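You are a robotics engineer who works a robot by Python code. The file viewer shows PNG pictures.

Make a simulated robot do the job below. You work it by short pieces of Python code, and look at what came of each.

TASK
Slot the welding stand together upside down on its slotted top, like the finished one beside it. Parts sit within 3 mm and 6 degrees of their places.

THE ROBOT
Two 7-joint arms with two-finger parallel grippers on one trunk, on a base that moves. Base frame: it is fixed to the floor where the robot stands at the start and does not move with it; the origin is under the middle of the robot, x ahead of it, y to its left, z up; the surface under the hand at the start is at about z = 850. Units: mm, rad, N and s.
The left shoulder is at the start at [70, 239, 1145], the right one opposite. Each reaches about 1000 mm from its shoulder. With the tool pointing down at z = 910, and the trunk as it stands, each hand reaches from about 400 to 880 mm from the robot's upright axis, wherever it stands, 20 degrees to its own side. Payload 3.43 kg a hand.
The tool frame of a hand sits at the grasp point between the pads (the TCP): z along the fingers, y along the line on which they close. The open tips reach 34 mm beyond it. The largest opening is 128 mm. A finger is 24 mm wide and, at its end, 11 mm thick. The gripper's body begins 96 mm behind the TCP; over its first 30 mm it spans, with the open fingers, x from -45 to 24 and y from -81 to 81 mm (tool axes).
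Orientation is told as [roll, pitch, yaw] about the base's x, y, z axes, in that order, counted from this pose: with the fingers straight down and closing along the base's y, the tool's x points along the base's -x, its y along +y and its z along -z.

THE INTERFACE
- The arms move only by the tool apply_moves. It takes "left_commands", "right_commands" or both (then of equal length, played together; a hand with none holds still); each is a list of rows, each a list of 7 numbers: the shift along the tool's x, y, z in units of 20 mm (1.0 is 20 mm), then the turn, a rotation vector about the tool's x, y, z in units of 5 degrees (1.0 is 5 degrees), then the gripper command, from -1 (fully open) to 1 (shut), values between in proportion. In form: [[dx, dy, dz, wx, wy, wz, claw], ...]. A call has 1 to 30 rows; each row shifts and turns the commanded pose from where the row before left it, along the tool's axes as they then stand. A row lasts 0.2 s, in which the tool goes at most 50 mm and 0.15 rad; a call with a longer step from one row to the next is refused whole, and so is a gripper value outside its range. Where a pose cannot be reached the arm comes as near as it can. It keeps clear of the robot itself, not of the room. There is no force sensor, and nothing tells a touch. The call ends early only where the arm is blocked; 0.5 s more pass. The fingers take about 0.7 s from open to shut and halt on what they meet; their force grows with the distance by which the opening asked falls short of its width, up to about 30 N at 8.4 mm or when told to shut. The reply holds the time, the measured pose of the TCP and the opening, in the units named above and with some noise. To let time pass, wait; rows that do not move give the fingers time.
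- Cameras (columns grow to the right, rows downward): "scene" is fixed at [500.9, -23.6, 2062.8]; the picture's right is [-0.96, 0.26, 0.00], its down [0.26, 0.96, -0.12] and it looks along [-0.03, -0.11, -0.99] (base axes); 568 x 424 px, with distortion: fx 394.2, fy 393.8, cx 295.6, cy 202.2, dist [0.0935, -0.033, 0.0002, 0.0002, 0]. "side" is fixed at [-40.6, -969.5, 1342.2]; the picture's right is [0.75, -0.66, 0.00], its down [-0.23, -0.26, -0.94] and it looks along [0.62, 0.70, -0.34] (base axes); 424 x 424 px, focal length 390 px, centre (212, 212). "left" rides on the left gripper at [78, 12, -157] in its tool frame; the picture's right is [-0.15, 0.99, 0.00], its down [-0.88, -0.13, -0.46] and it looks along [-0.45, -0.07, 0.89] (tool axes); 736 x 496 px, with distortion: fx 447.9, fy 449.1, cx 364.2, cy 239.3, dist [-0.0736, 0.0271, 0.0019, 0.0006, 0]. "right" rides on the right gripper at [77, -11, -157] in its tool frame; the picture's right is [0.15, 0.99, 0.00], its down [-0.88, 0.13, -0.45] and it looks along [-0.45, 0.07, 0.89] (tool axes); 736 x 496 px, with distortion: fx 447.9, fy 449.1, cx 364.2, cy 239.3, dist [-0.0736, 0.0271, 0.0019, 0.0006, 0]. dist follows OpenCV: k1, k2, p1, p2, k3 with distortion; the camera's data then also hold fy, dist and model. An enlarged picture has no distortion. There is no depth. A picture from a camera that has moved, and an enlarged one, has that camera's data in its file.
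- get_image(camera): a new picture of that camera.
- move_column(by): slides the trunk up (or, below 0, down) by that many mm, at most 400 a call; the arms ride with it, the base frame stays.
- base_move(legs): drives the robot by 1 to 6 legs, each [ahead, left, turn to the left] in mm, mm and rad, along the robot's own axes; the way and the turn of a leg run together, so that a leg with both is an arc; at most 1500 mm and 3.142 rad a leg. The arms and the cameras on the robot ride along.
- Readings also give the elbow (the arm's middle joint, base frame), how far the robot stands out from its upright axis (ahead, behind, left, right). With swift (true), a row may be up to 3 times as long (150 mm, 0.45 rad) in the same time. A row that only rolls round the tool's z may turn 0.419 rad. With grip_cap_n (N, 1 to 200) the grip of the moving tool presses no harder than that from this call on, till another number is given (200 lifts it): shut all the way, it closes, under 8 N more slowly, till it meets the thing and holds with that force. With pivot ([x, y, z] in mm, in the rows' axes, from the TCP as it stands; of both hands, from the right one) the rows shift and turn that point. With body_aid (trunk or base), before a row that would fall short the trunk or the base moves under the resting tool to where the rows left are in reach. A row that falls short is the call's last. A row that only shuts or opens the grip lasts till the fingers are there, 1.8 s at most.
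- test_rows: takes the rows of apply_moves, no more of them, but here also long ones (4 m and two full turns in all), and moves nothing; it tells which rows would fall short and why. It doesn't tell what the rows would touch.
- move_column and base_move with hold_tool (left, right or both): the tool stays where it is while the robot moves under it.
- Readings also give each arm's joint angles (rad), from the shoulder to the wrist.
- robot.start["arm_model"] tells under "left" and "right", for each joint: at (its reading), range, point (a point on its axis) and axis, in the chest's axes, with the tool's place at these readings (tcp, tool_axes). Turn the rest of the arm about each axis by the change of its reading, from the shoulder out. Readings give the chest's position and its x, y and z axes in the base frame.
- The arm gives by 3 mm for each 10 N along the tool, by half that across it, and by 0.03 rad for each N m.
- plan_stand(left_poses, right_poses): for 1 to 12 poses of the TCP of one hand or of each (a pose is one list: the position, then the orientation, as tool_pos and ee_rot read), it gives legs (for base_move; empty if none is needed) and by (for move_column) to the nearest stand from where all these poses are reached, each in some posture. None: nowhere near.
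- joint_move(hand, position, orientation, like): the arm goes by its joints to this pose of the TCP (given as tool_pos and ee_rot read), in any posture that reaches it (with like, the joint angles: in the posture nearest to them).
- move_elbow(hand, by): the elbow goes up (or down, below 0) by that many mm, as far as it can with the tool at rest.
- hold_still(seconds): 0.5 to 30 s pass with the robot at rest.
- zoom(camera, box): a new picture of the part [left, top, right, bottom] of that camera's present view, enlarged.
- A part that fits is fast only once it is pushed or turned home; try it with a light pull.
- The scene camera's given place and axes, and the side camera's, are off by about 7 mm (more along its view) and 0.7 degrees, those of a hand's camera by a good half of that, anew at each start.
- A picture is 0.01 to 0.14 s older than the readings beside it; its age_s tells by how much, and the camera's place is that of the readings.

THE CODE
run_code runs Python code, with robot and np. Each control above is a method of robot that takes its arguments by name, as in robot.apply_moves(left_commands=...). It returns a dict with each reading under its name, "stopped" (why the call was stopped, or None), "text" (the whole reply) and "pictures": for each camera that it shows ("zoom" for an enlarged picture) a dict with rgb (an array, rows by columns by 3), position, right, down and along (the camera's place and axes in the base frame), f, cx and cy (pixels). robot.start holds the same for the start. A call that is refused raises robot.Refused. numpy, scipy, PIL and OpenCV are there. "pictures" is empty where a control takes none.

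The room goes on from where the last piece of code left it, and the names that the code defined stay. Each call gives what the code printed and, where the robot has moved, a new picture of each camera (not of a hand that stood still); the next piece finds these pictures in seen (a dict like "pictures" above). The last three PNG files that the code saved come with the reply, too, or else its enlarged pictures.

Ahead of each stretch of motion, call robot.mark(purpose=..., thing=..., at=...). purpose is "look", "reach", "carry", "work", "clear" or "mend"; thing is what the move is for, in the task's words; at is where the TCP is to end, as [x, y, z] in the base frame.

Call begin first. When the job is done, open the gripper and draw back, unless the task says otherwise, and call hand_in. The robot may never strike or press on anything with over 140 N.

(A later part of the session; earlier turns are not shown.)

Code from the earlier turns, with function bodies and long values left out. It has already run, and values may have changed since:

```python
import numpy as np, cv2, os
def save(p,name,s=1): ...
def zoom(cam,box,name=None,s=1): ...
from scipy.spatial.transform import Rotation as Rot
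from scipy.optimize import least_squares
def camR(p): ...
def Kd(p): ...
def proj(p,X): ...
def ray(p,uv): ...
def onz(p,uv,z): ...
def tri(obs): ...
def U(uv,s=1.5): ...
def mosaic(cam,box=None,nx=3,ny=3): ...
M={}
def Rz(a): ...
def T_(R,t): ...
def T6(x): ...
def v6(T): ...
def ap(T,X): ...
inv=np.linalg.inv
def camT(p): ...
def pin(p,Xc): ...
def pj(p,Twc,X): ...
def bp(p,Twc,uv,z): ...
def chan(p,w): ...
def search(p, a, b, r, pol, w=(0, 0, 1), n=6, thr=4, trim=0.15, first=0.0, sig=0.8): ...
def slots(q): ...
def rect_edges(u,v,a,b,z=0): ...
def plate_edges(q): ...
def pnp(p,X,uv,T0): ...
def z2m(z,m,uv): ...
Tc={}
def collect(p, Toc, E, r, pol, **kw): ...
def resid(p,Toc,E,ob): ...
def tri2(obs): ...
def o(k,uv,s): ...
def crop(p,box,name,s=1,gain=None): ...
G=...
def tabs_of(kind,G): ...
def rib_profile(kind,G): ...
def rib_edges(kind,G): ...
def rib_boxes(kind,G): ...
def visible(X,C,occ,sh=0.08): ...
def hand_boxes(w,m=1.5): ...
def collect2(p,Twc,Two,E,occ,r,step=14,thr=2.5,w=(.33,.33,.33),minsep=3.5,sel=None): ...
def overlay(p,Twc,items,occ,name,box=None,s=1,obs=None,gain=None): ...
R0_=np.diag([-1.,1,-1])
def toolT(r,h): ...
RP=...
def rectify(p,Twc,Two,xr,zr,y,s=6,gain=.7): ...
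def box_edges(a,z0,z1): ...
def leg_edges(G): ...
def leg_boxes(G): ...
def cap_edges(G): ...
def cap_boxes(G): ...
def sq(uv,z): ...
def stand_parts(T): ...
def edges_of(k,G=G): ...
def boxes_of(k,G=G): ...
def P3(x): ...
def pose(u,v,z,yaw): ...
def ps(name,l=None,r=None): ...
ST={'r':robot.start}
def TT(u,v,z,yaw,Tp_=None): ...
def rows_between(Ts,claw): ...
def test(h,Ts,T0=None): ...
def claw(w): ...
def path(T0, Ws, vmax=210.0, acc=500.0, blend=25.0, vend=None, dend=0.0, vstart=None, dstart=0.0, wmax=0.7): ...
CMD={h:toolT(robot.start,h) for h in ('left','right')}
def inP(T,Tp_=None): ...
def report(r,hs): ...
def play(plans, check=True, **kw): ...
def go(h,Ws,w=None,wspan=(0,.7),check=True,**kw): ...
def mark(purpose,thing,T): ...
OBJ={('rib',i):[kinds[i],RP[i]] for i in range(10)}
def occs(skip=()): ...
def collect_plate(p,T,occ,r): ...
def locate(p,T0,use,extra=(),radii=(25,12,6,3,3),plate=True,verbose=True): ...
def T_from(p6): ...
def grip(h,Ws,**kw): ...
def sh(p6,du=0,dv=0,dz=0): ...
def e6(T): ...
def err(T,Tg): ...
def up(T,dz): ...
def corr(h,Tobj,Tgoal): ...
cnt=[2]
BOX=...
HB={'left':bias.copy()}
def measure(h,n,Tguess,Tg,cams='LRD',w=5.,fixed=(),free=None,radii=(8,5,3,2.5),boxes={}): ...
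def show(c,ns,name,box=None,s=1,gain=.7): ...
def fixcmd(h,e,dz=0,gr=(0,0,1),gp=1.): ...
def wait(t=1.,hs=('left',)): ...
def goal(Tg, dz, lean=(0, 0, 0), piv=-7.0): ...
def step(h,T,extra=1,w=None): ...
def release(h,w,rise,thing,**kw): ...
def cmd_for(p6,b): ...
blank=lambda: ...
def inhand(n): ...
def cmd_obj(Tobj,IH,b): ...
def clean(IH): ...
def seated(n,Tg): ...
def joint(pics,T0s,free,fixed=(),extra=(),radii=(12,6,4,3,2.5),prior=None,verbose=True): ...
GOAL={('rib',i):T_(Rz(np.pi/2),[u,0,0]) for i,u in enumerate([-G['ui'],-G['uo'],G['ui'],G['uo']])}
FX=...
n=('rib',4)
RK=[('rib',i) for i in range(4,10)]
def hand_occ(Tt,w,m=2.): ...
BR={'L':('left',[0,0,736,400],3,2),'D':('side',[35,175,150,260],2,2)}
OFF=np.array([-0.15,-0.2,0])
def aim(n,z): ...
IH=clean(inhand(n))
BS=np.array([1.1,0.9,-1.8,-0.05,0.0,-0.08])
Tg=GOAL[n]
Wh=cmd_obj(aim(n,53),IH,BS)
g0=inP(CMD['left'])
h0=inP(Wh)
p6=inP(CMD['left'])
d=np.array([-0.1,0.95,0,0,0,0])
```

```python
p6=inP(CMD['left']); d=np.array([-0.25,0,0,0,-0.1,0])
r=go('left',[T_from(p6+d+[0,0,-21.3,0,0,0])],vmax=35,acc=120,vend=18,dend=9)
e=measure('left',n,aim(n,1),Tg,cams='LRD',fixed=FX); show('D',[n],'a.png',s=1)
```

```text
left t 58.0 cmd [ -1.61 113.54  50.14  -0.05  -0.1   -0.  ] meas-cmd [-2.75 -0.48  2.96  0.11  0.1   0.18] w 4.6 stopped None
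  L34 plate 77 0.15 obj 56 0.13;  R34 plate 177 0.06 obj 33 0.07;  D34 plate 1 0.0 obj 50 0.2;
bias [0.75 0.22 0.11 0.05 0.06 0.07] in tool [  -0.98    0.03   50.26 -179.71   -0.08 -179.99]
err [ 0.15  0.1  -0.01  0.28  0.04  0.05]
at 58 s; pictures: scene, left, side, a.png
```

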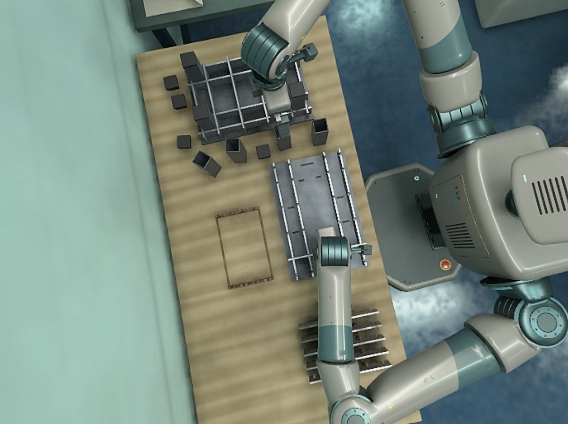

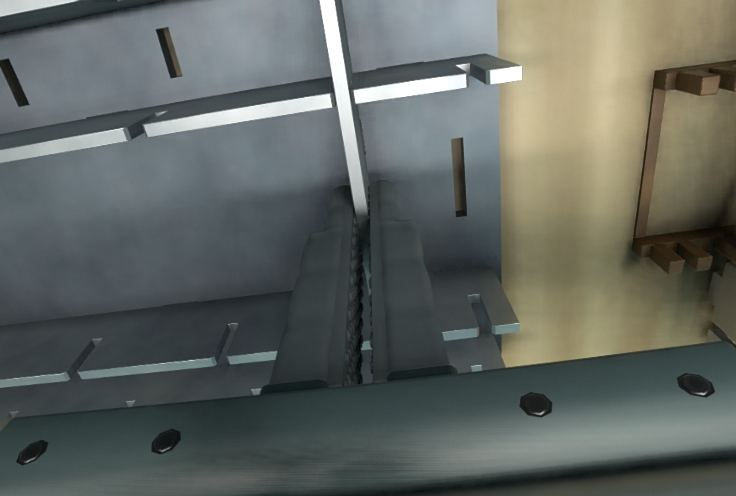

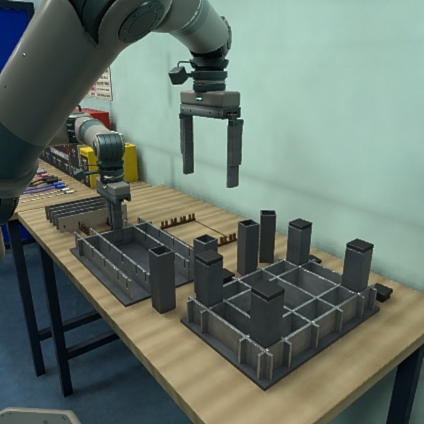

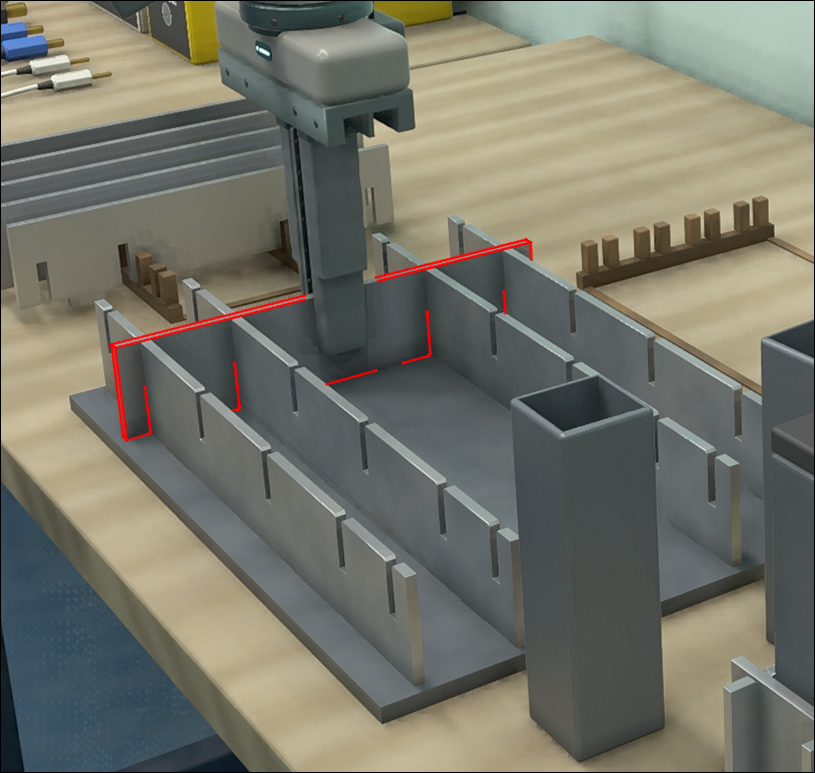

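```python
def fetch_short(prev,pname,n,name,b=(0.7,0.8,-1.8,0.0,0.05,0.0)):
    global FX
    r=release('left',20,51,pname,vmax=150,acc=400)
    seated(prev,GOAL[prev]); FX=FX+[prev]
    c=OBJ[n][1][:3,3]; Wg=cmd_for([c[0],c[1],52,0,0,0],np.array(b)); mark('reach',name,Wg); HB['left']=np.array(b)
    g0=inP(Wg); r=grip('left',[sh(inP(CMD['left']),1,25,11),sh(g0,0,0,64),Wg],blend=[22,18],vend=90,dend=25)
    rest=[k for k in RK if k not in FX and k!=n]
    print('width',r['left_width'])
    return measure('left',n,None,OBJ[n][1].copy(),cams='LD',fixed=FX[:4]+rest,boxes=BR)
n=('rib',5)
e=fetch_short(('rib',4),'first short rib',n,'second short rib'); show('D',[n],'a.png',s=1)
```

```text
left t 59.8 cmd [ -1.61 113.54 101.14  -0.05  -0.1   -0.  ] meas-cmd [-1.79  1.59  0.96  0.22  0.1   0.18] w 19.7 stopped None
left t 62.8 cmd [  9.25 305.22  53.8   -0.    -0.05  -0.  ] meas-cmd [-1.09  0.06  0.5   0.17  0.16  0.18] w 4.5 stopped None
width 4.5
  L35 plate 26 0.08 obj 61 0.4;  D35 plate 1 0.0 obj 79 0.24;
bias [ 0.54  0.07 -1.61  0.1   0.17  0.04] in tool [  -0.3    -0.02   50.01 -179.84    0.22  179.97]
err [ 0.03 -0.66  0.15  0.18 -0.16  0.05]
at 63 s; pictures: scene, left, side, a.png
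```

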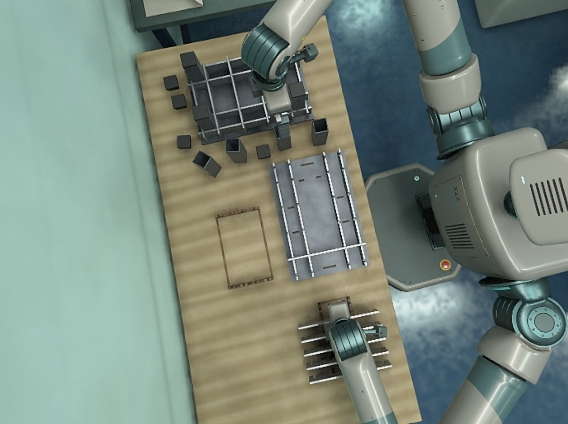

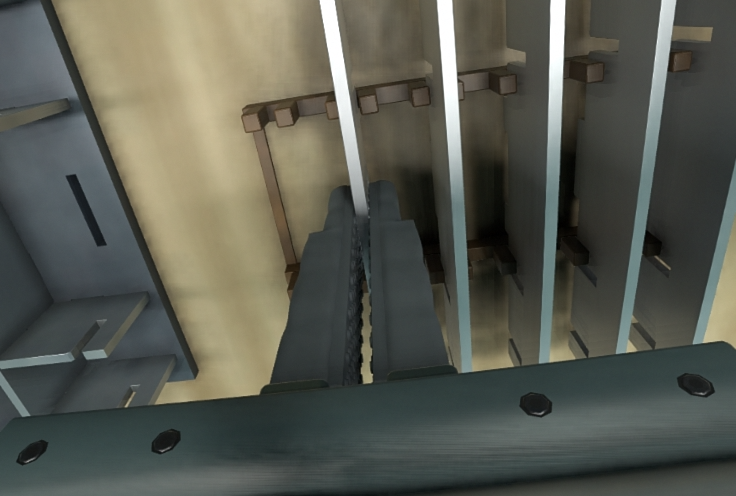

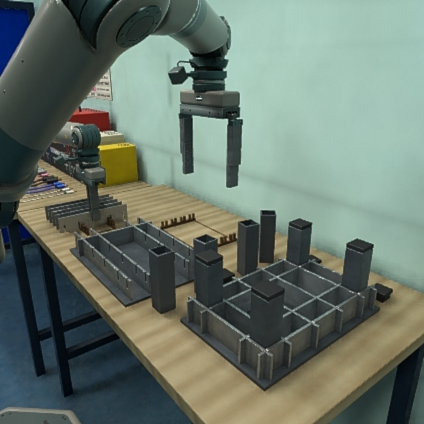

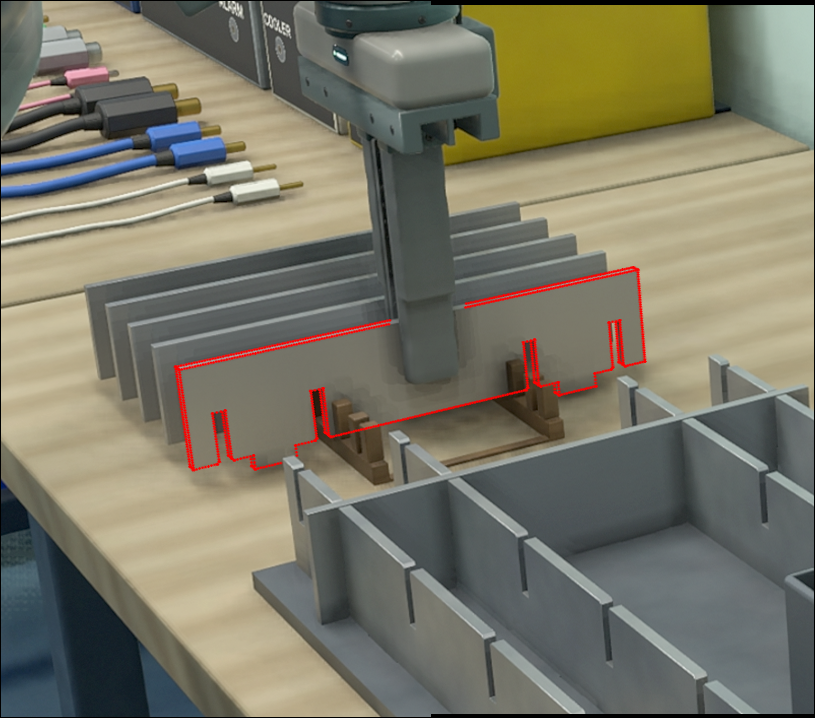

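```python
def carry_short(n,name,b,z=27.6,cams='LRD',pitch=None):
    global Tg
    a=e6(inhand(n)); IH=T_(Rot.from_euler('xyz',[-179.8,a[4] if pitch is None else pitch,180],degrees=True).as_matrix(),[a[0],0,a[2]])
    Tg=GOAL[n]; Wh=cmd_obj(aim(n,z),IH,np.array(b)); g0=inP(CMD['left']); h0=inP(Wh); print(h0)
    mark('carry',name,sh(h0,0,0,-z))
    go('left',[sh(g0,0,0,76),sh(h0,0,0,74-z),Wh],blend=[30,14],vstart=70,dstart=15,vend=45,dend=56-z)
    HB['left']=np.array(b)
    return measure('left',n,aim(n,z),Tg,cams=cams,fixed=FX)
def engage(n,e,cams='LRD',gain=.85):
    p6=inP(CMD['left']); d=np.r_[-(e[:2]-OFF[:2]*.5)*gain,0,0,0,0]; z0=e[2]
    play({'left':([T_from(p6+d+[0,0,z-z0,0,0,0]) for z in (max(26.6,z0-1),25,22.5,20)],1.)})
    return measure('left',n,aim(n,20.3),Tg,cams=cams,fixed=FX)
def home(n,e,cams='LRD'):
    p6=inP(CMD['left']); d=np.r_[-e[:2]*.4,-e[2]-1.7,0,0,0]
    go('left',[T_from(p6+d)],vmax=35,acc=120,vend=18,dend=9)
    return measure('left',n,aim(n,0.7),Tg,cams=cams,fixed=FX)
e=carry_short(n,'second short rib',[0.4,0.3,-1.5,0.05,0.1,0.05],pitch=0.12); blank()
```

```text
[-0.75 37.67 79.11 -0.25  0.02 -0.05]
left t 66.1 cmd [-0.75 37.67 79.11 -0.25  0.02 -0.05] meas-cmd [-1.6  -0.14  1.19  0.02  0.15 -0.12] w 4.5 stopped None
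  L36 plate 136 0.11 obj 67 0.17;  R36 plate 171 0.07 obj 105 0.17;  D36 plate 1 0.0 obj 85 0.22;
bias [ 0.84 -0.13 -1.37 -0.02  0.19 -0.23] in tool [  -0.28    0.03   50.06 -179.72    0.15 -180.  ]
err [ 0.19 -0.67 27.67  0.02  0.06 -0.28]
at 66 s; pictures: scene, left, side, a.png
```

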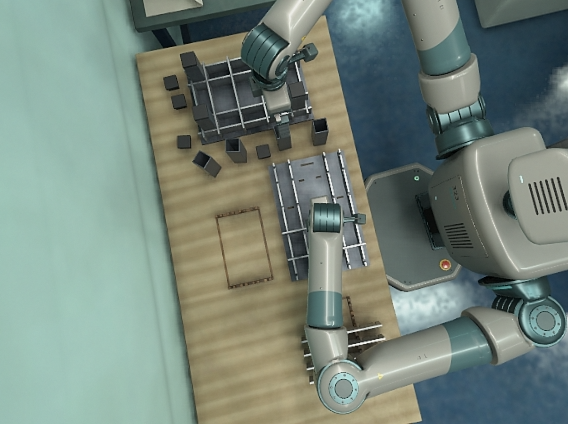

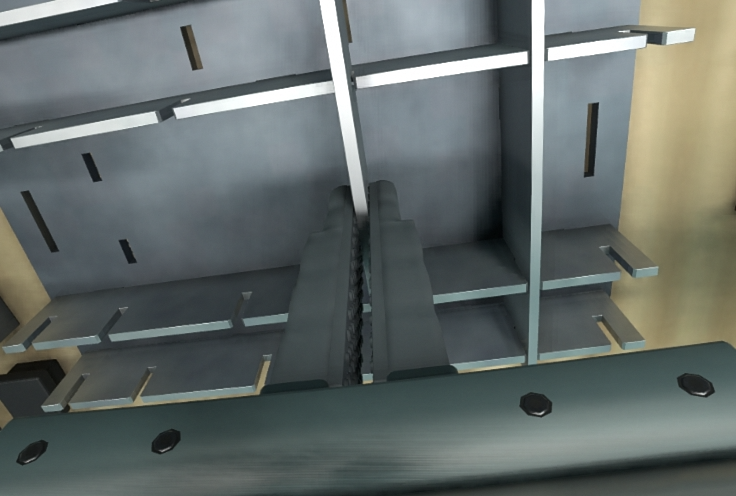

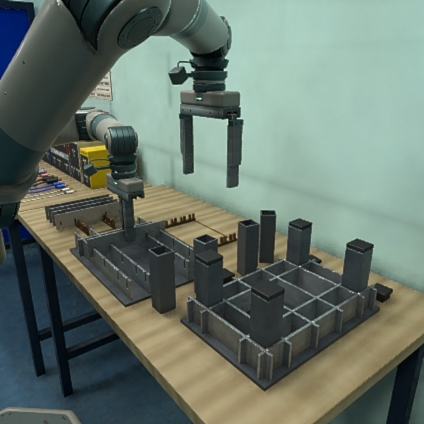

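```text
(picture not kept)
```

```python
def engage(n,e,cams='LRD',gain=.85):
    p6=inP(CMD['left']); d=np.r_[-(e[:2]-OFF[:2]*.5)*gain,0,0,0,-e[5]*.5]; z0=e[2]
    play({'left':([T_from(p6+d+[0,0,z-z0,0,0,0]) for z in (max(26.6,z0-1),25,22.5,20)],1.)})
    return measure('left',n,aim(n,20.3),Tg,cams=cams,fixed=FX)
e=engage(n,e)
if e[2]<22: e=home(n,e)
blank()
```

```text
left t 67.9 cmd [-0.97 38.15 71.43 -0.25  0.02  0.09] meas-cmd [-1.59 -0.43  1.07 -0.09  0.15 -0.03] w 4.5 stopped None
  L37 plate 136 0.12 obj 62 0.15;  R37 plate 166 0.08 obj 105 0.16;  D37 plate 1 0.0 obj 86 0.14;
bias [ 0.67  0.28 -1.84 -0.11  0.16 -0.17] in tool [  -0.3     0.03   50.16 -179.72    0.12  179.94]
err [-0.16  0.15 19.43 -0.08  0.06 -0.02]
left t 69.2 cmd [-0.91 38.09 50.3  -0.25  0.02  0.09] meas-cmd [-2.35  1.08  3.1  -0.09  0.15 -0.03] w 4.7 stopped None
  L38 plate 121 0.11 obj 55 0.13;  R38 plate 126 0.07 obj 79 0.15;  D38 plate 1 0.0 obj 55 1.19;
bias [ 0.46  0.33 -0.07 -0.11  0.13 -0.23] in tool [  -0.49    0.02   50.18 -179.71    0.13  179.94]
err [-0.09  0.14  0.06 -0.07  0.03 -0.08]
at 69 s; pictures: scene, left, side, a.png
```

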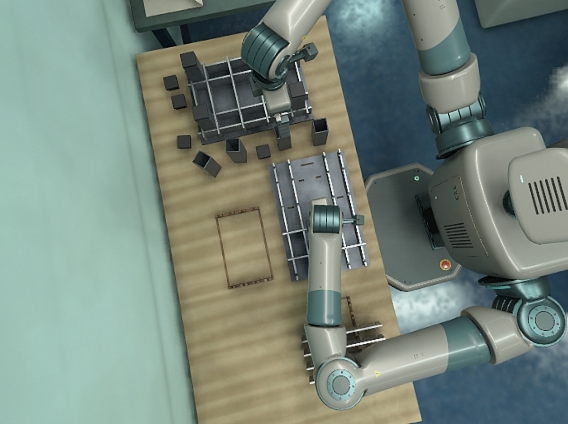

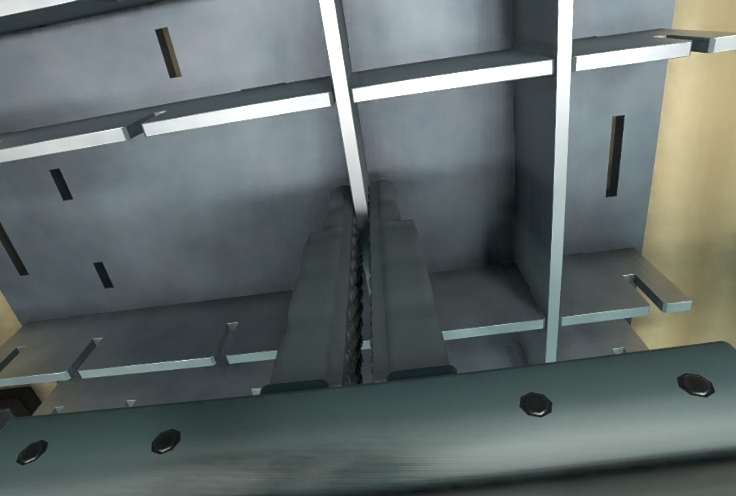

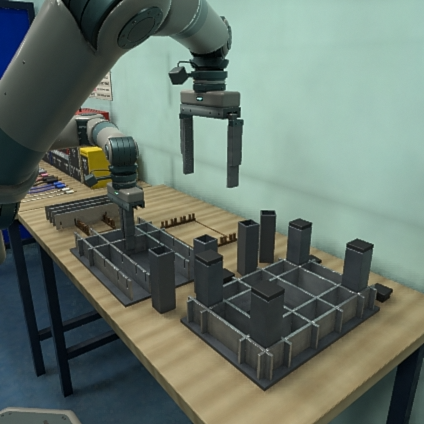

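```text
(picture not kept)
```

```python
n=('rib',6)
e=fetch_short(('rib',5),'second short rib',n,'third short rib',b=(0.6,0.3,-1.7,0.15,0.12,0.0)); show('D',[n],'a.png',s=.8)
```

```text
left t 71.0 cmd [ -0.91  38.09 101.3   -0.25   0.02   0.09] meas-cmd [-1.66  1.33  1.1   0.02  0.21 -0.03] w 19.8 stopped None
left t 74.3 cmd [  9.44 341.82  53.7   -0.15  -0.12  -0.  ] meas-cmd [-3.01  0.72 -0.9   0.04  0.01  0.06] w 4.9 stopped None
width 4.9
  L39 plate 30 0.07 obj 65 0.44;  D39 plate 1 0.0 obj 51 0.23;
bias [ 0.12  1.06 -3.06 -0.13 -0.12 -0.09] in tool [  -0.15   -0.15   48.29  179.84   -0.19 -179.96]
err [-0.12  0.37  0.65 -0.5  -0.11 -0.17]
at 74 s; pictures: scene, left, side, a.png
```

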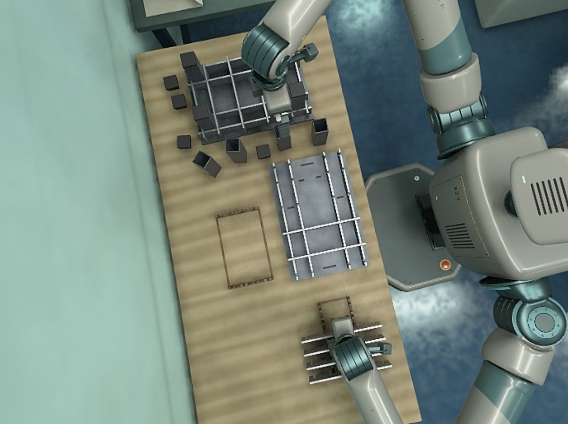

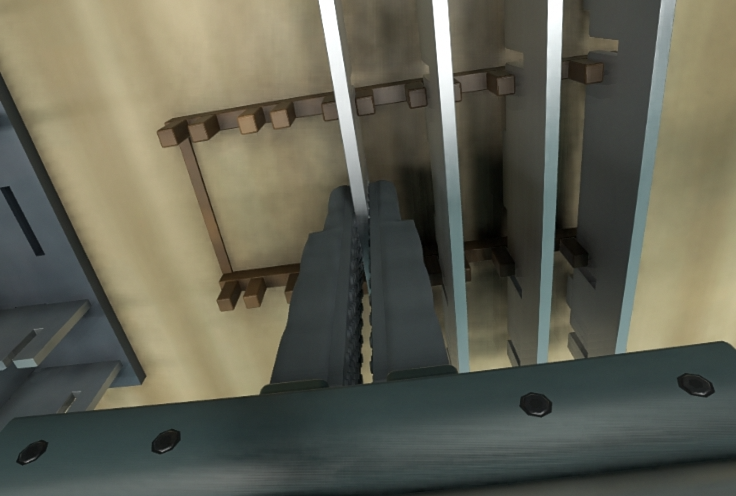

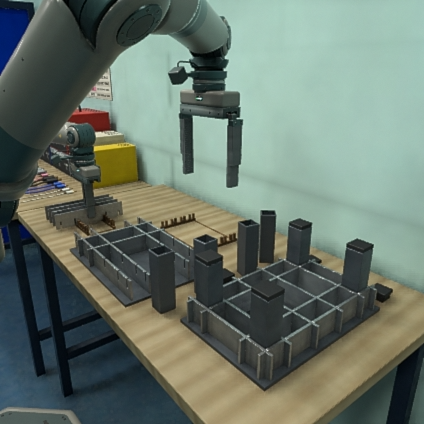

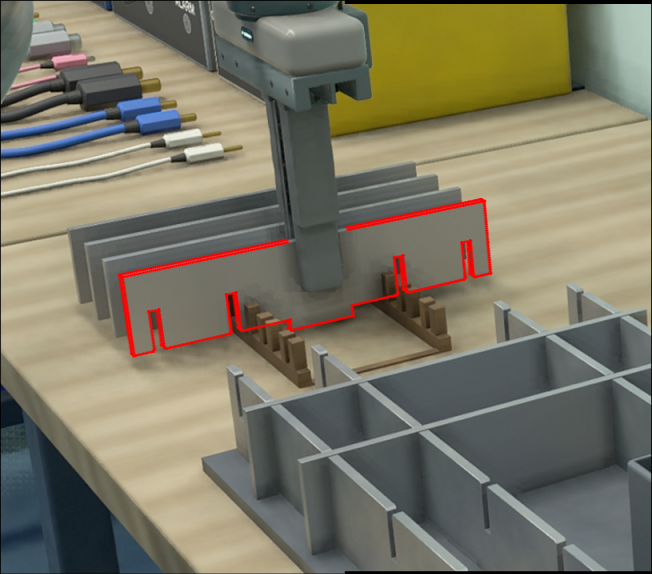

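```python
OBJ[n][1][2,3]-=0.5
e=carry_short(n,'third short rib',[0.5,0.4,-1.6,0.0,0.1,-0.03],z=28,pitch=-0.2); blank()
```

```text
[ -0.97 159.57  78.39  -0.2   -0.3    0.03]
left t 77.1 cmd [ -0.97 159.57  78.39  -0.2   -0.3    0.03] meas-cmd [-0.15  0.6   1.01  0.14  0.19  0.03] w 4.9 stopped None
  L40 plate 4 0.18 obj 67 0.13;  R40 plate 126 0.06 obj 2 0.15;  D40 plate 1 0.0 obj 27 0.27;
bias [ 1.96  0.45 -0.87  0.03  0.18 -0.19] in tool [   0.04    0.01   48.77 -179.74   -0.24  179.97]
err [ 1.05 -0.11 28.75  0.09  0.12 -0.13]
at 77 s; pictures: scene, left, side, a.png
```

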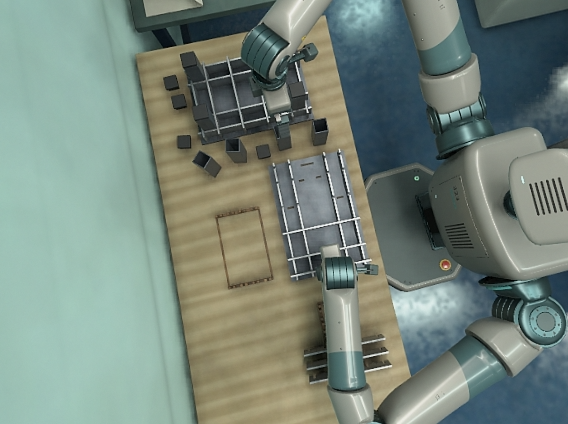

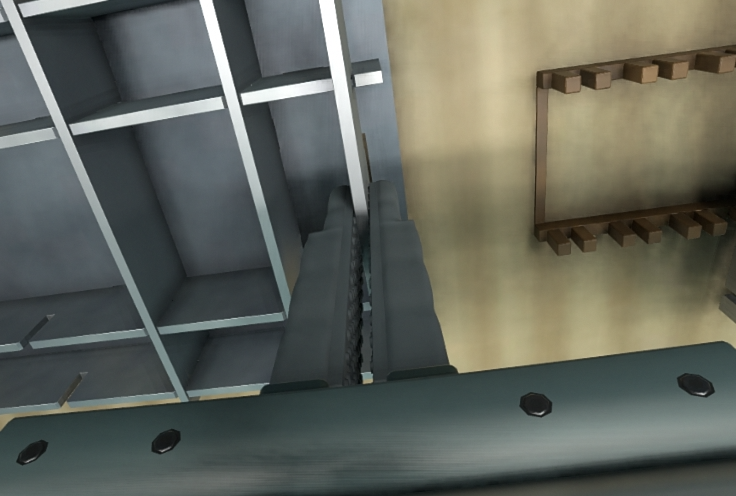

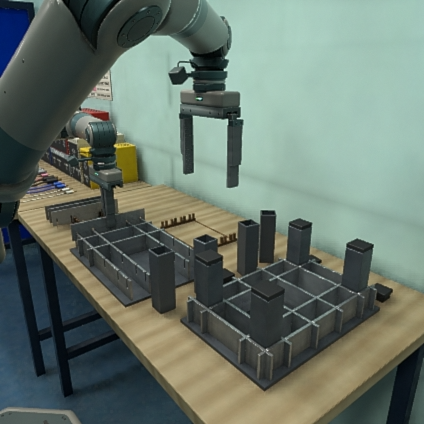

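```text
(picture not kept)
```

```python
e=engage(n,e,cams='LRDS')
if e[2]<22: e=home(n,e,cams='LRDS')
show('D',[n],'a.png',s=.8)
```

```text
left t 78.3 cmd [ -1.93 159.58  69.64  -0.2   -0.3    0.09] meas-cmd [-0.61  0.8   0.96  0.26  0.13  0.03] w 4.9 stopped None
  L41 plate 2 0.25 obj 71 0.31;  R41 plate 126 0.07 obj 3 0.33;  D41 plate 1 0.0 obj 30 0.3;  S41 plate 153 0.09 obj 36 0.2;
bias [ 1.5   0.05 -0.86  0.09  0.19 -0.2 ] in tool [   0.07   -0.03   48.77  179.98   -0.44 -179.98]
err [-0.4  -0.5  20.   -0.14  0.33 -0.13]
left t 79.7 cmd [ -1.77 159.78  47.93  -0.2   -0.3    0.09] meas-cmd [-0.58  0.81  2.67  0.14  0.07 -0.2 ] w 4.9 stopped None
  L42 plate 1 0.0 obj 43 0.23;  R42 plate 126 0.09 obj 1 0.0;  D42 plate 1 0.0 obj 34 0.18;  S42 plate 158 0.1 obj 33 0.21;
bias [ 1.43  0.68  1.13  0.08  0.12 -0.19] in tool [  -0.23    0.05   49.12 -179.68   -0.15  179.94]
err [ 0.05  0.4  -0.06  0.2  -0.03 -0.04]
at 80 s; pictures: scene, left, side, a.png
```

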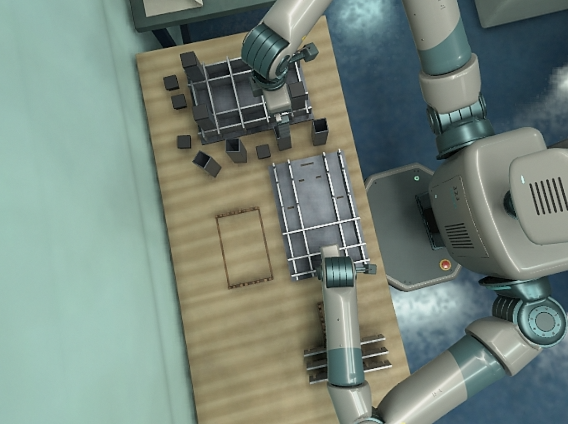

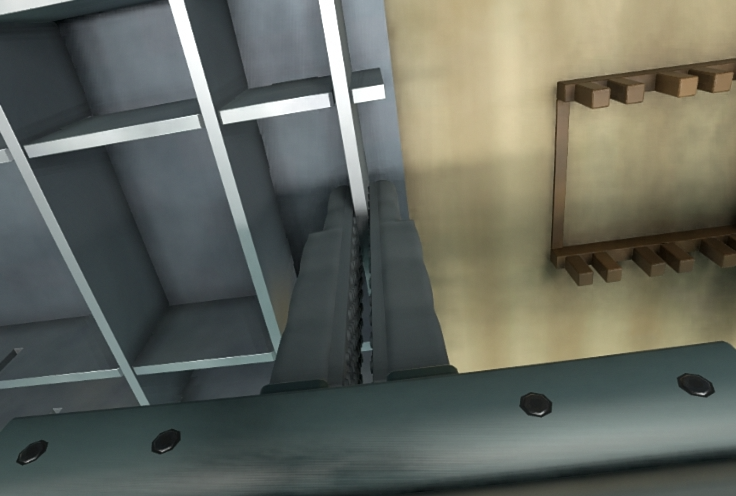

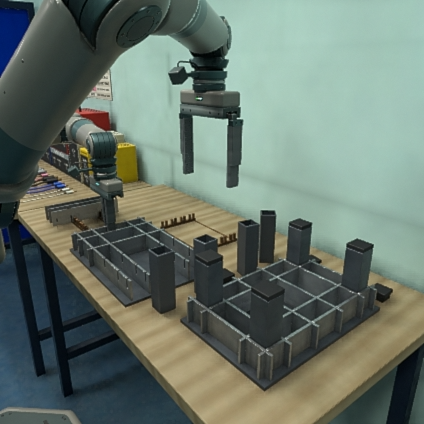

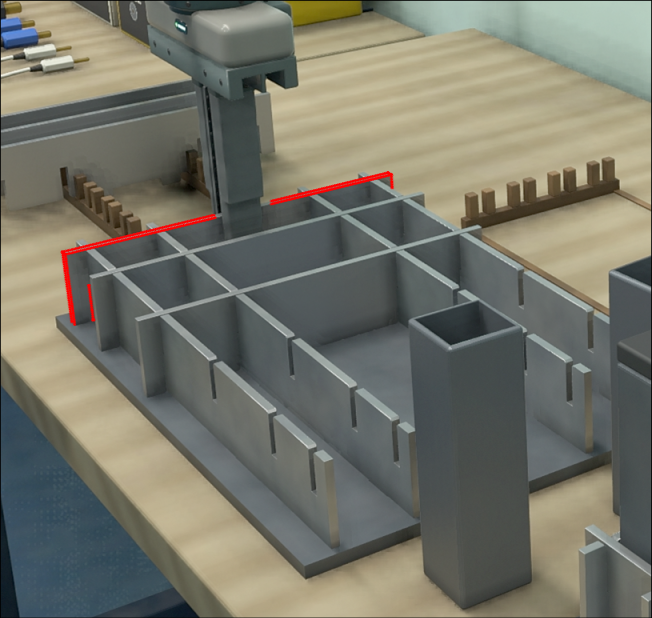

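```python
AM=robot.start['arm_model']
def fk(h,qj,pts=False):
    m=AM[h]; T=np.eye(4); P=[]
    for i in range(7):
        a=np.array(m['axis'][i]);a/=np.linalg.norm(a); p=np.array(m['point'][i]); P.append(ap(T,p))
        R=Rot.from_rotvec(a*(qj[i]-m['at'][i])).as_matrix(); T=T@T_(R,p-R@p)
    u_,_,vt=np.linalg.svd(np.array(m['tool_axes']).T); X=T@T_(u_@vt,m['tcp'])
    return (X,np.array(P)) if pts else X
def chest(r): return T_(np.array(r['chest axes']).T,r['chest position'])
CH=chest(ST['r'])
print(inP(CH@fk('left',ST['r']['left_joint angles'])),inP(toolT(ST['r'],'left')))
def ik(h,T,q0,C=None,wq=0.02):
    C=CH if C is None else C; rg=np.array(AM[h]['range']); q0=np.array(q0,float)
    def f(x):
        d=v6(inv(C@fk(h,x))@T); return np.r_[d[:3]/10,d[3:]*30,wq*(x-q0)]
    s=least_squares(f,np.clip(q0,rg[:,0]+.06,rg[:,1]-.06),bounds=(rg[:,0]+.05,rg[:,1]-.05)); return s.x,np.linalg.norm(s.fun[:3])*10,np.linalg.norm(s.fun[3:6])/30
for q0 in ([1.7,.4,1.3,1.8,1.3,1.85,1.7],[1.7,.4,1.3,1.8,1.3,1.85,-1.7],[1.7,.4,-1.3,1.8,-1.3,1.85,-1.7],[1.7,.4,-1.3,1.8,1.3,1.85,1.7],[1.7,.4,1.3,1.8,-1.3,1.85,-1.7],ST['r']['right_joint angles']):
    x,a,b=ik('right',TT(288,-207,200,-41),q0); print(x,round(a,1),round(b,3),ap(CH,fk('right',x,True)[1][3]))
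for v in (-38,-113.7,-160): test('left',[TT(0,160,130,0),TT(0,v,126,0),TT(0,v,50,0)])
```

```text
[ -7.12 161.3   53.06  -0.17  -0.48   0.01] [ -2.35 160.59  50.6   -0.06  -0.23  -0.11]
[ 1.6  -0.35  1.18  1.3   1.67  1.96  2.95] 12.9 0.047 [ 480.51 -120.33 1169.23]
[ 1.66 -0.25  1.24  0.92  1.68  1.96 -2.95] 38.3 0.112 [ 488.73 -164.45 1193.07]
[ 1.72  0.69 -1.41  1.23 -1.54  1.85 -1.8 ] 0.0 0.0 [ 415.01 -486.69 1202.46]
[ 1.6  -0.35  1.18  1.3   1.67  1.96  2.95] 12.9 0.047 [ 480.51 -120.33 1169.23]
[ 1.61  0.67 -1.2   1.23 -1.68  1.96 -1.81] 0.0 0.0 [ 423.41 -479.97 1171.39]
[-1.06  2.52  1.    1.23 -1.1   1.49 -1.9 ] 0.0 0.0 [ 392.97 -468.21 1308.7 ]
left every row is in reach
left every row is in reach
left left hand would fall short: row 2, 3 (row 2: the arm would meet the other arm; short by 7.0 mm and 0.0 rad; another posture of the arm reaches the last pose; with body_aid the robot looks for a place from which the rows are in reach)
at 80 s; pictures: scene, side
```

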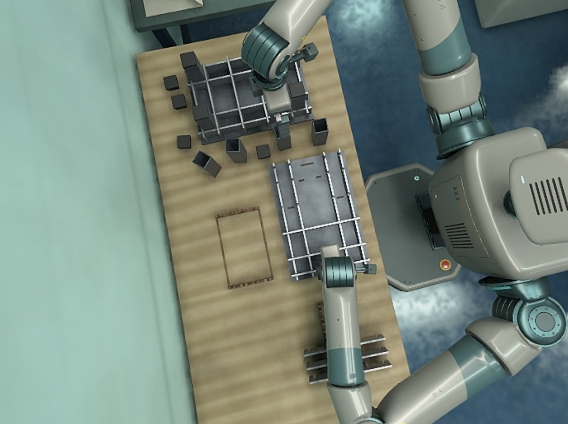

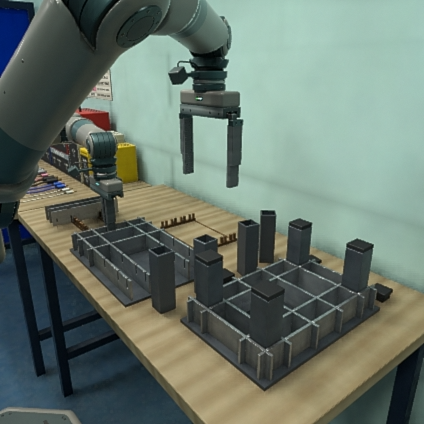

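```python
n=('rib',9)
BR['D']=('side',[35,170,150,260],2,2)
def fetch_short(prev,pname,n,name,b=(0.7,0.8,-1.8,0.0,0.05,0.0),cams='LD'):
    global FX
    r=release('left',20,51,pname,vmax=150,acc=400)
    seated(prev,GOAL[prev]); FX=FX+[prev]
    c=OBJ[n][1][:3,3]; Wg=cmd_for([c[0],c[1],52,0,0,0],np.array(b)); mark('reach',name,Wg); HB['left']=np.array(b)
    g0=inP(Wg); r=grip('left',[sh(inP(CMD['left']),1,25,11),sh(g0,0,0,66),Wg],blend=[22,15],vend=90,dend=25)
    rest=[k for k in RK if k not in FX and k!=n]
    print('width',r['left_width'])
    return measure('left',n,None,OBJ[n][1].copy(),cams=cams,fixed=rest,boxes=BR)
BR['S']=('scene',[290,285,400,390],2,2)
e=fetch_short(('rib',6),'third short rib',n,'fourth short rib',b=(0.5,0.7,-2.2,0.15,0.05,-0.05),cams='LDS'); show('L',[n,('rib',7),('rib',8)],'a.png',s=.5)
```

```text
left t 81.4 cmd [ -1.77 159.78  98.93  -0.2   -0.3    0.09] meas-cmd [-1.79  0.83 -0.03  0.26  0.07 -0.2 ] w 19.7 stopped None
left t 84.7 cmd [  9.49 449.37  54.2   -0.15  -0.05   0.05] meas-cmd [-1.71  0.19  2.   -0.25  0.05 -0.16] w 4.5 stopped None
width 4.5
  L43 plate 1 0.0 obj 61 0.42;  D43 plate 1 0.0 obj 2 0.22;  S43 plate 1 0.0 obj 84 0.22;
bias [ 0.77  1.61 -1.44 -0.14 -0.33 -0.02] in tool [   0.8    -0.17   50.87  179.82   -0.42 -179.94]
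err [-0.19  0.48 -0.18 -0.64  0.01 -0.07]
at 85 s; pictures: scene, left, side, a.png
```

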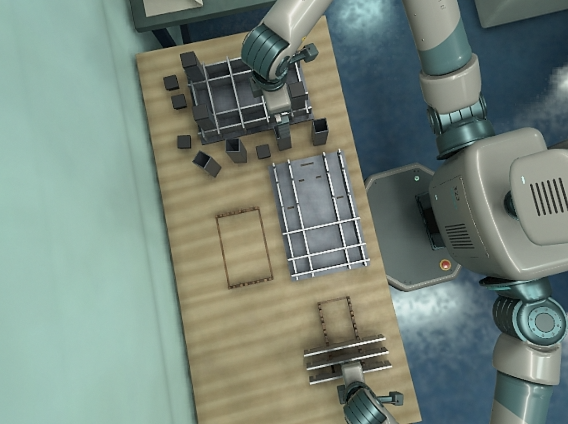

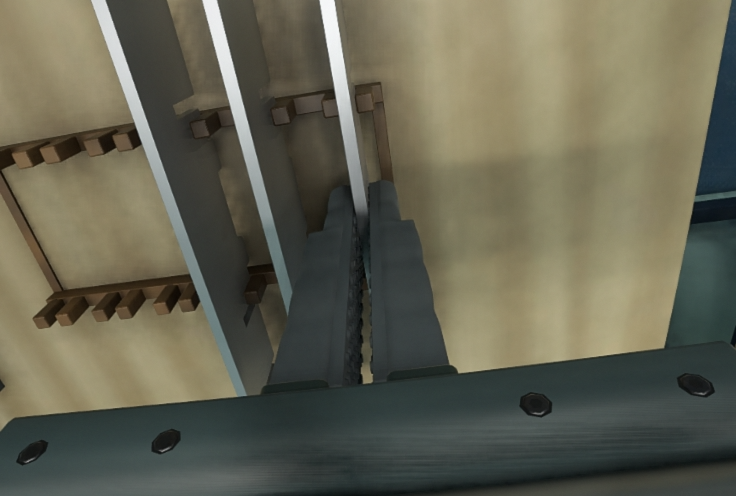

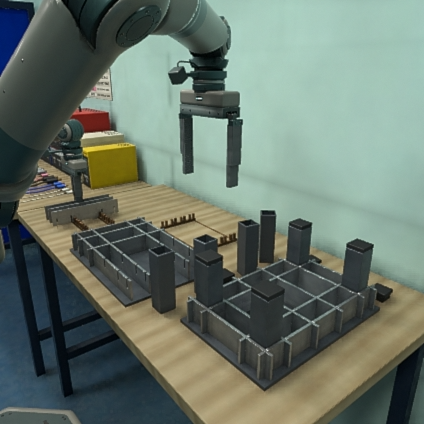

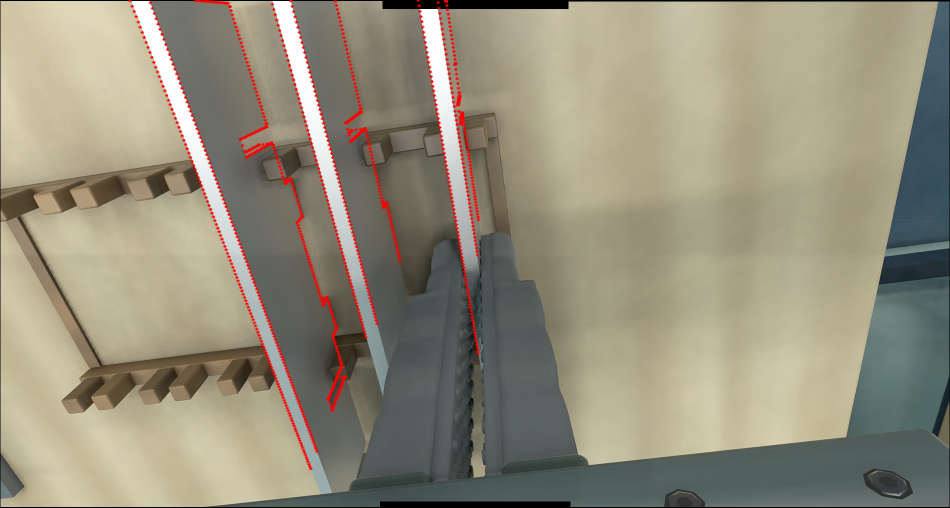

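```python
OBJ[n][1]=ST['Tt']@T_(R0_,[0.4,0,50.6])
e=carry_short(n,'fourth short rib',[0.7,0.0,-1.4,0.0,0.15,-0.18],z=27.8,pitch=-0.05); show('D',[n],'a.png',s=.8)
```

```text
[ -0.49 -38.01  79.8   -0.2   -0.2    0.18]
left t 88.9 cmd [ -0.49 -38.01  79.8   -0.2   -0.2    0.18] meas-cmd [-2.76  0.32  1.5  -0.09  0.09 -0.12] w 5.0 stopped None
  L44 plate 78 0.09 obj 63 0.33;  R44 plate 123 0.1 obj 88 0.24;  D44 plate 1 0.0 obj 76 0.31;
bias [-0.76  0.56 -0.38 -0.18  0.23 -0.28] in tool [  -0.13   -0.04   54.32 -179.73    0.15 -179.94]
err [-1.15  0.13 25.1  -0.12 -0.12 -0.16]
at 89 s; pictures: scene, left, side, a.png
```

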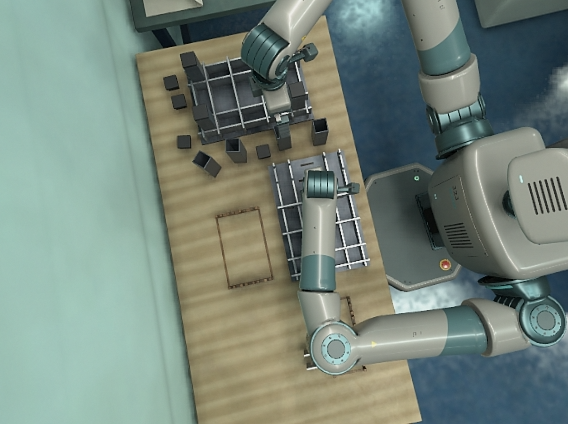

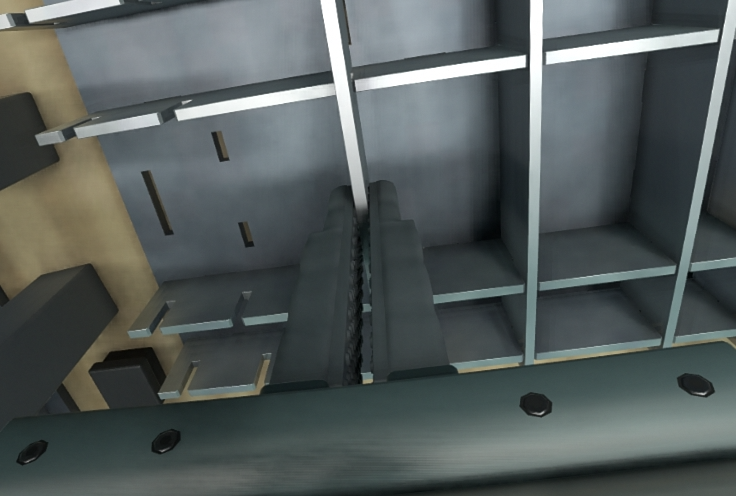

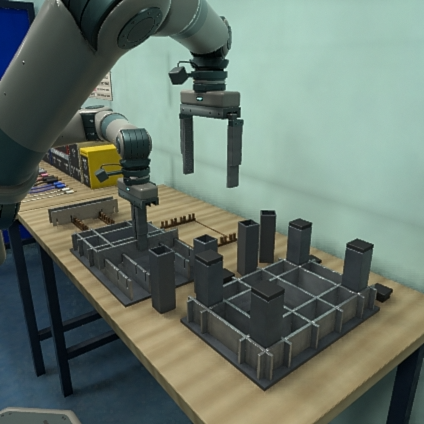

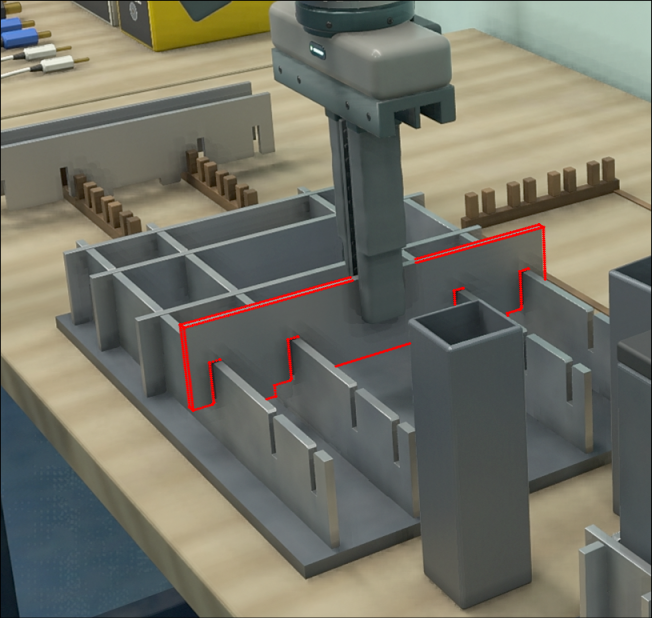

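```python
def check_rack(ns):
    cnt[0]+=1; ks=['D%d'%cnt[0],'S%d'%cnt[0]]
    M[ks[0]]=mosaic(*BR['D']); M[ks[1]]=mosaic(*BR['S']); Tc[ks[0]]=Tc['D0']; Tc[ks[1]]=Tc['S0']
    old={k:OBJ[k][1].copy() for k in ns}
    joint(ks,Tc,ns,radii=(10,6,3,2.5)); ST['ks']=ks
    for k in ns: print(k,err(OBJ[k][1],old[k]))
check_rack([('rib',7),('rib',8)]); show('S',[('rib',7),('rib',8)],'a.png',s=.8)
```

```text
D45 plate 1 0.0 obj 45 0.36;  S45 plate 1 0.0 obj 24 0.58;
('rib', 7) [ 0.21  1.41 -0.17  0.21 -0.17 -0.62]
('rib', 8) [ 0.11 -0.36  0.99 -0.13 -0.47 -0.12]
at 89 s; pictures: a.png
```

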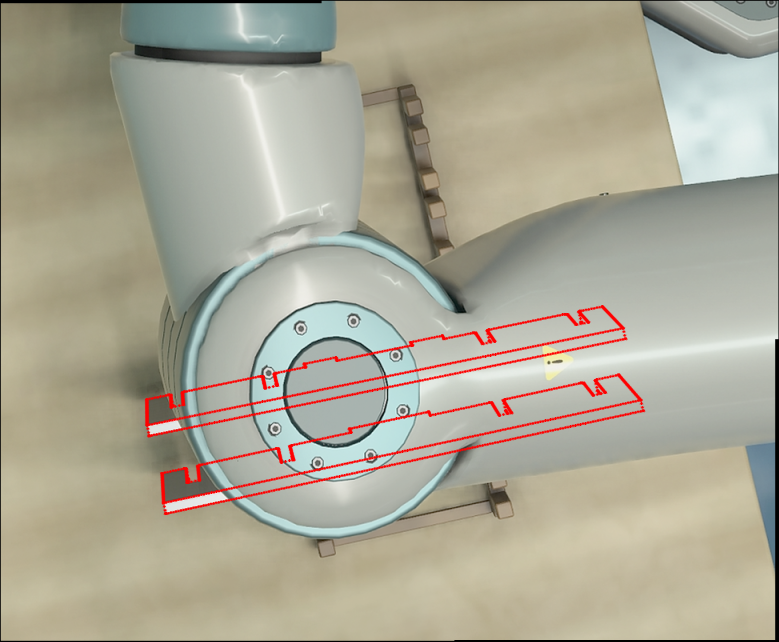

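```python
for i in (7,8): OBJ['rib',i][1]=RP[i].copy()
p6=inP(CMD['left']); d=np.array([1.05,-0.15,0,0,0,0.06])
r=play({'left':([T_from(p6+d+[0,0,z,0,0,0]) for z in (0,-1,-3,-5.5)],1.)})
e=measure('left',n,aim(n,20.),Tg,fixed=FX)
if e[2]<21.5: e=home(n,e)
blank()
```

```text
left t 90.1 cmd [  0.56 -38.16  74.3   -0.2   -0.2    0.24] meas-cmd [-1.83  0.8   0.6  -0.09  0.09 -0.18] w 4.8 stopped None
  L46 plate 78 0.12 obj 56 0.19;  R46 plate 121 0.09 obj 80 0.28;  D46 plate 1 0.0 obj 80 0.12;
bias [-0.29  0.75 -1.6  -0.2   0.24 -0.32] in tool [   0.73    0.03   54.61 -179.73   -0.01  179.97]
err [-0.5   0.23 18.09 -0.14  0.04 -0.05]
left t 91.5 cmd [  0.75 -38.26  54.51  -0.2   -0.2    0.24] meas-cmd [-1.87  0.1   2.99  0.09  0.2  -0.01] w 4.8 stopped None
  L47 plate 78 0.16 obj 56 0.26;  R47 plate 79 0.05 obj 64 0.28;  D47 plate 1 0.0 obj 74 0.19;
bias [ 0.03  0.2   0.31 -0.01  0.21 -0.29] in tool [   0.57    0.02   54.77 -179.72    0.03  179.99]
err [ 0.2  -0.25  0.05  0.07 -0.02 -0.04]
at 92 s; pictures: scene, left, side, a.png
```

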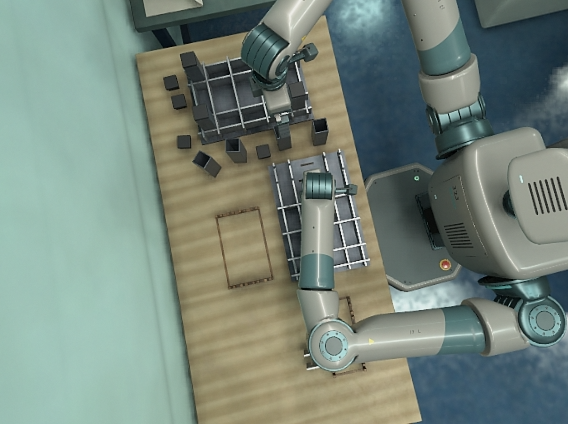

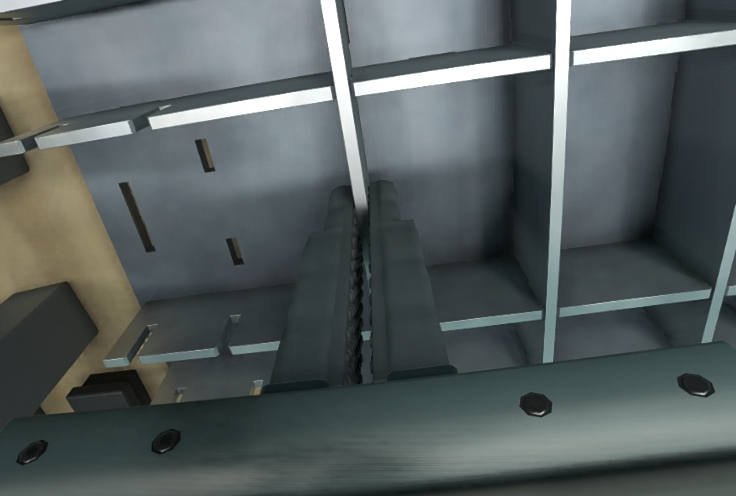

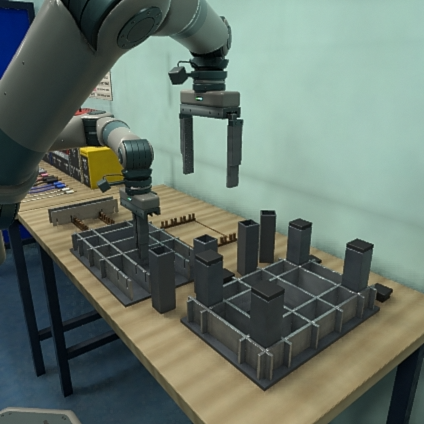

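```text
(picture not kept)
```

```python
n=('rib',7)
e=fetch_short(('rib',9),'fourth short rib',n,'fifth short rib',b=(0.4,1.1,-2.0,-0.05,0.0,-0.05),cams='LDS'); show('D',[n],'a.png',s=.8)
```

```text
left t 93.2 cmd [  0.75 -38.26 105.51  -0.2   -0.2    0.24] meas-cmd [-0.62  0.79  0.09 -0.03  0.2  -0.01] w 20.3 stopped None
left t 97.2 cmd [  9.59 377.01  54.     0.05   0.     0.05] meas-cmd [-3.52  1.79  0.6  -0.16  0.    0.18] w 4.7 stopped None
width 4.7
  L48 plate 1 0.0 obj 64 0.35;  D48 plate 1 0.0 obj 49 0.15;  S48 plate 1 0.0 obj 66 0.26;
bias [ 0.62  1.71 -1.33 -0.15  1.07 -0.02] in tool [  -0.67   -0.1    50.36 -179.99    1.    179.98]
err [-0.05  0.41  0.46 -0.19  0.08  0.06]
at 97 s; pictures: scene, left, side, a.png
```

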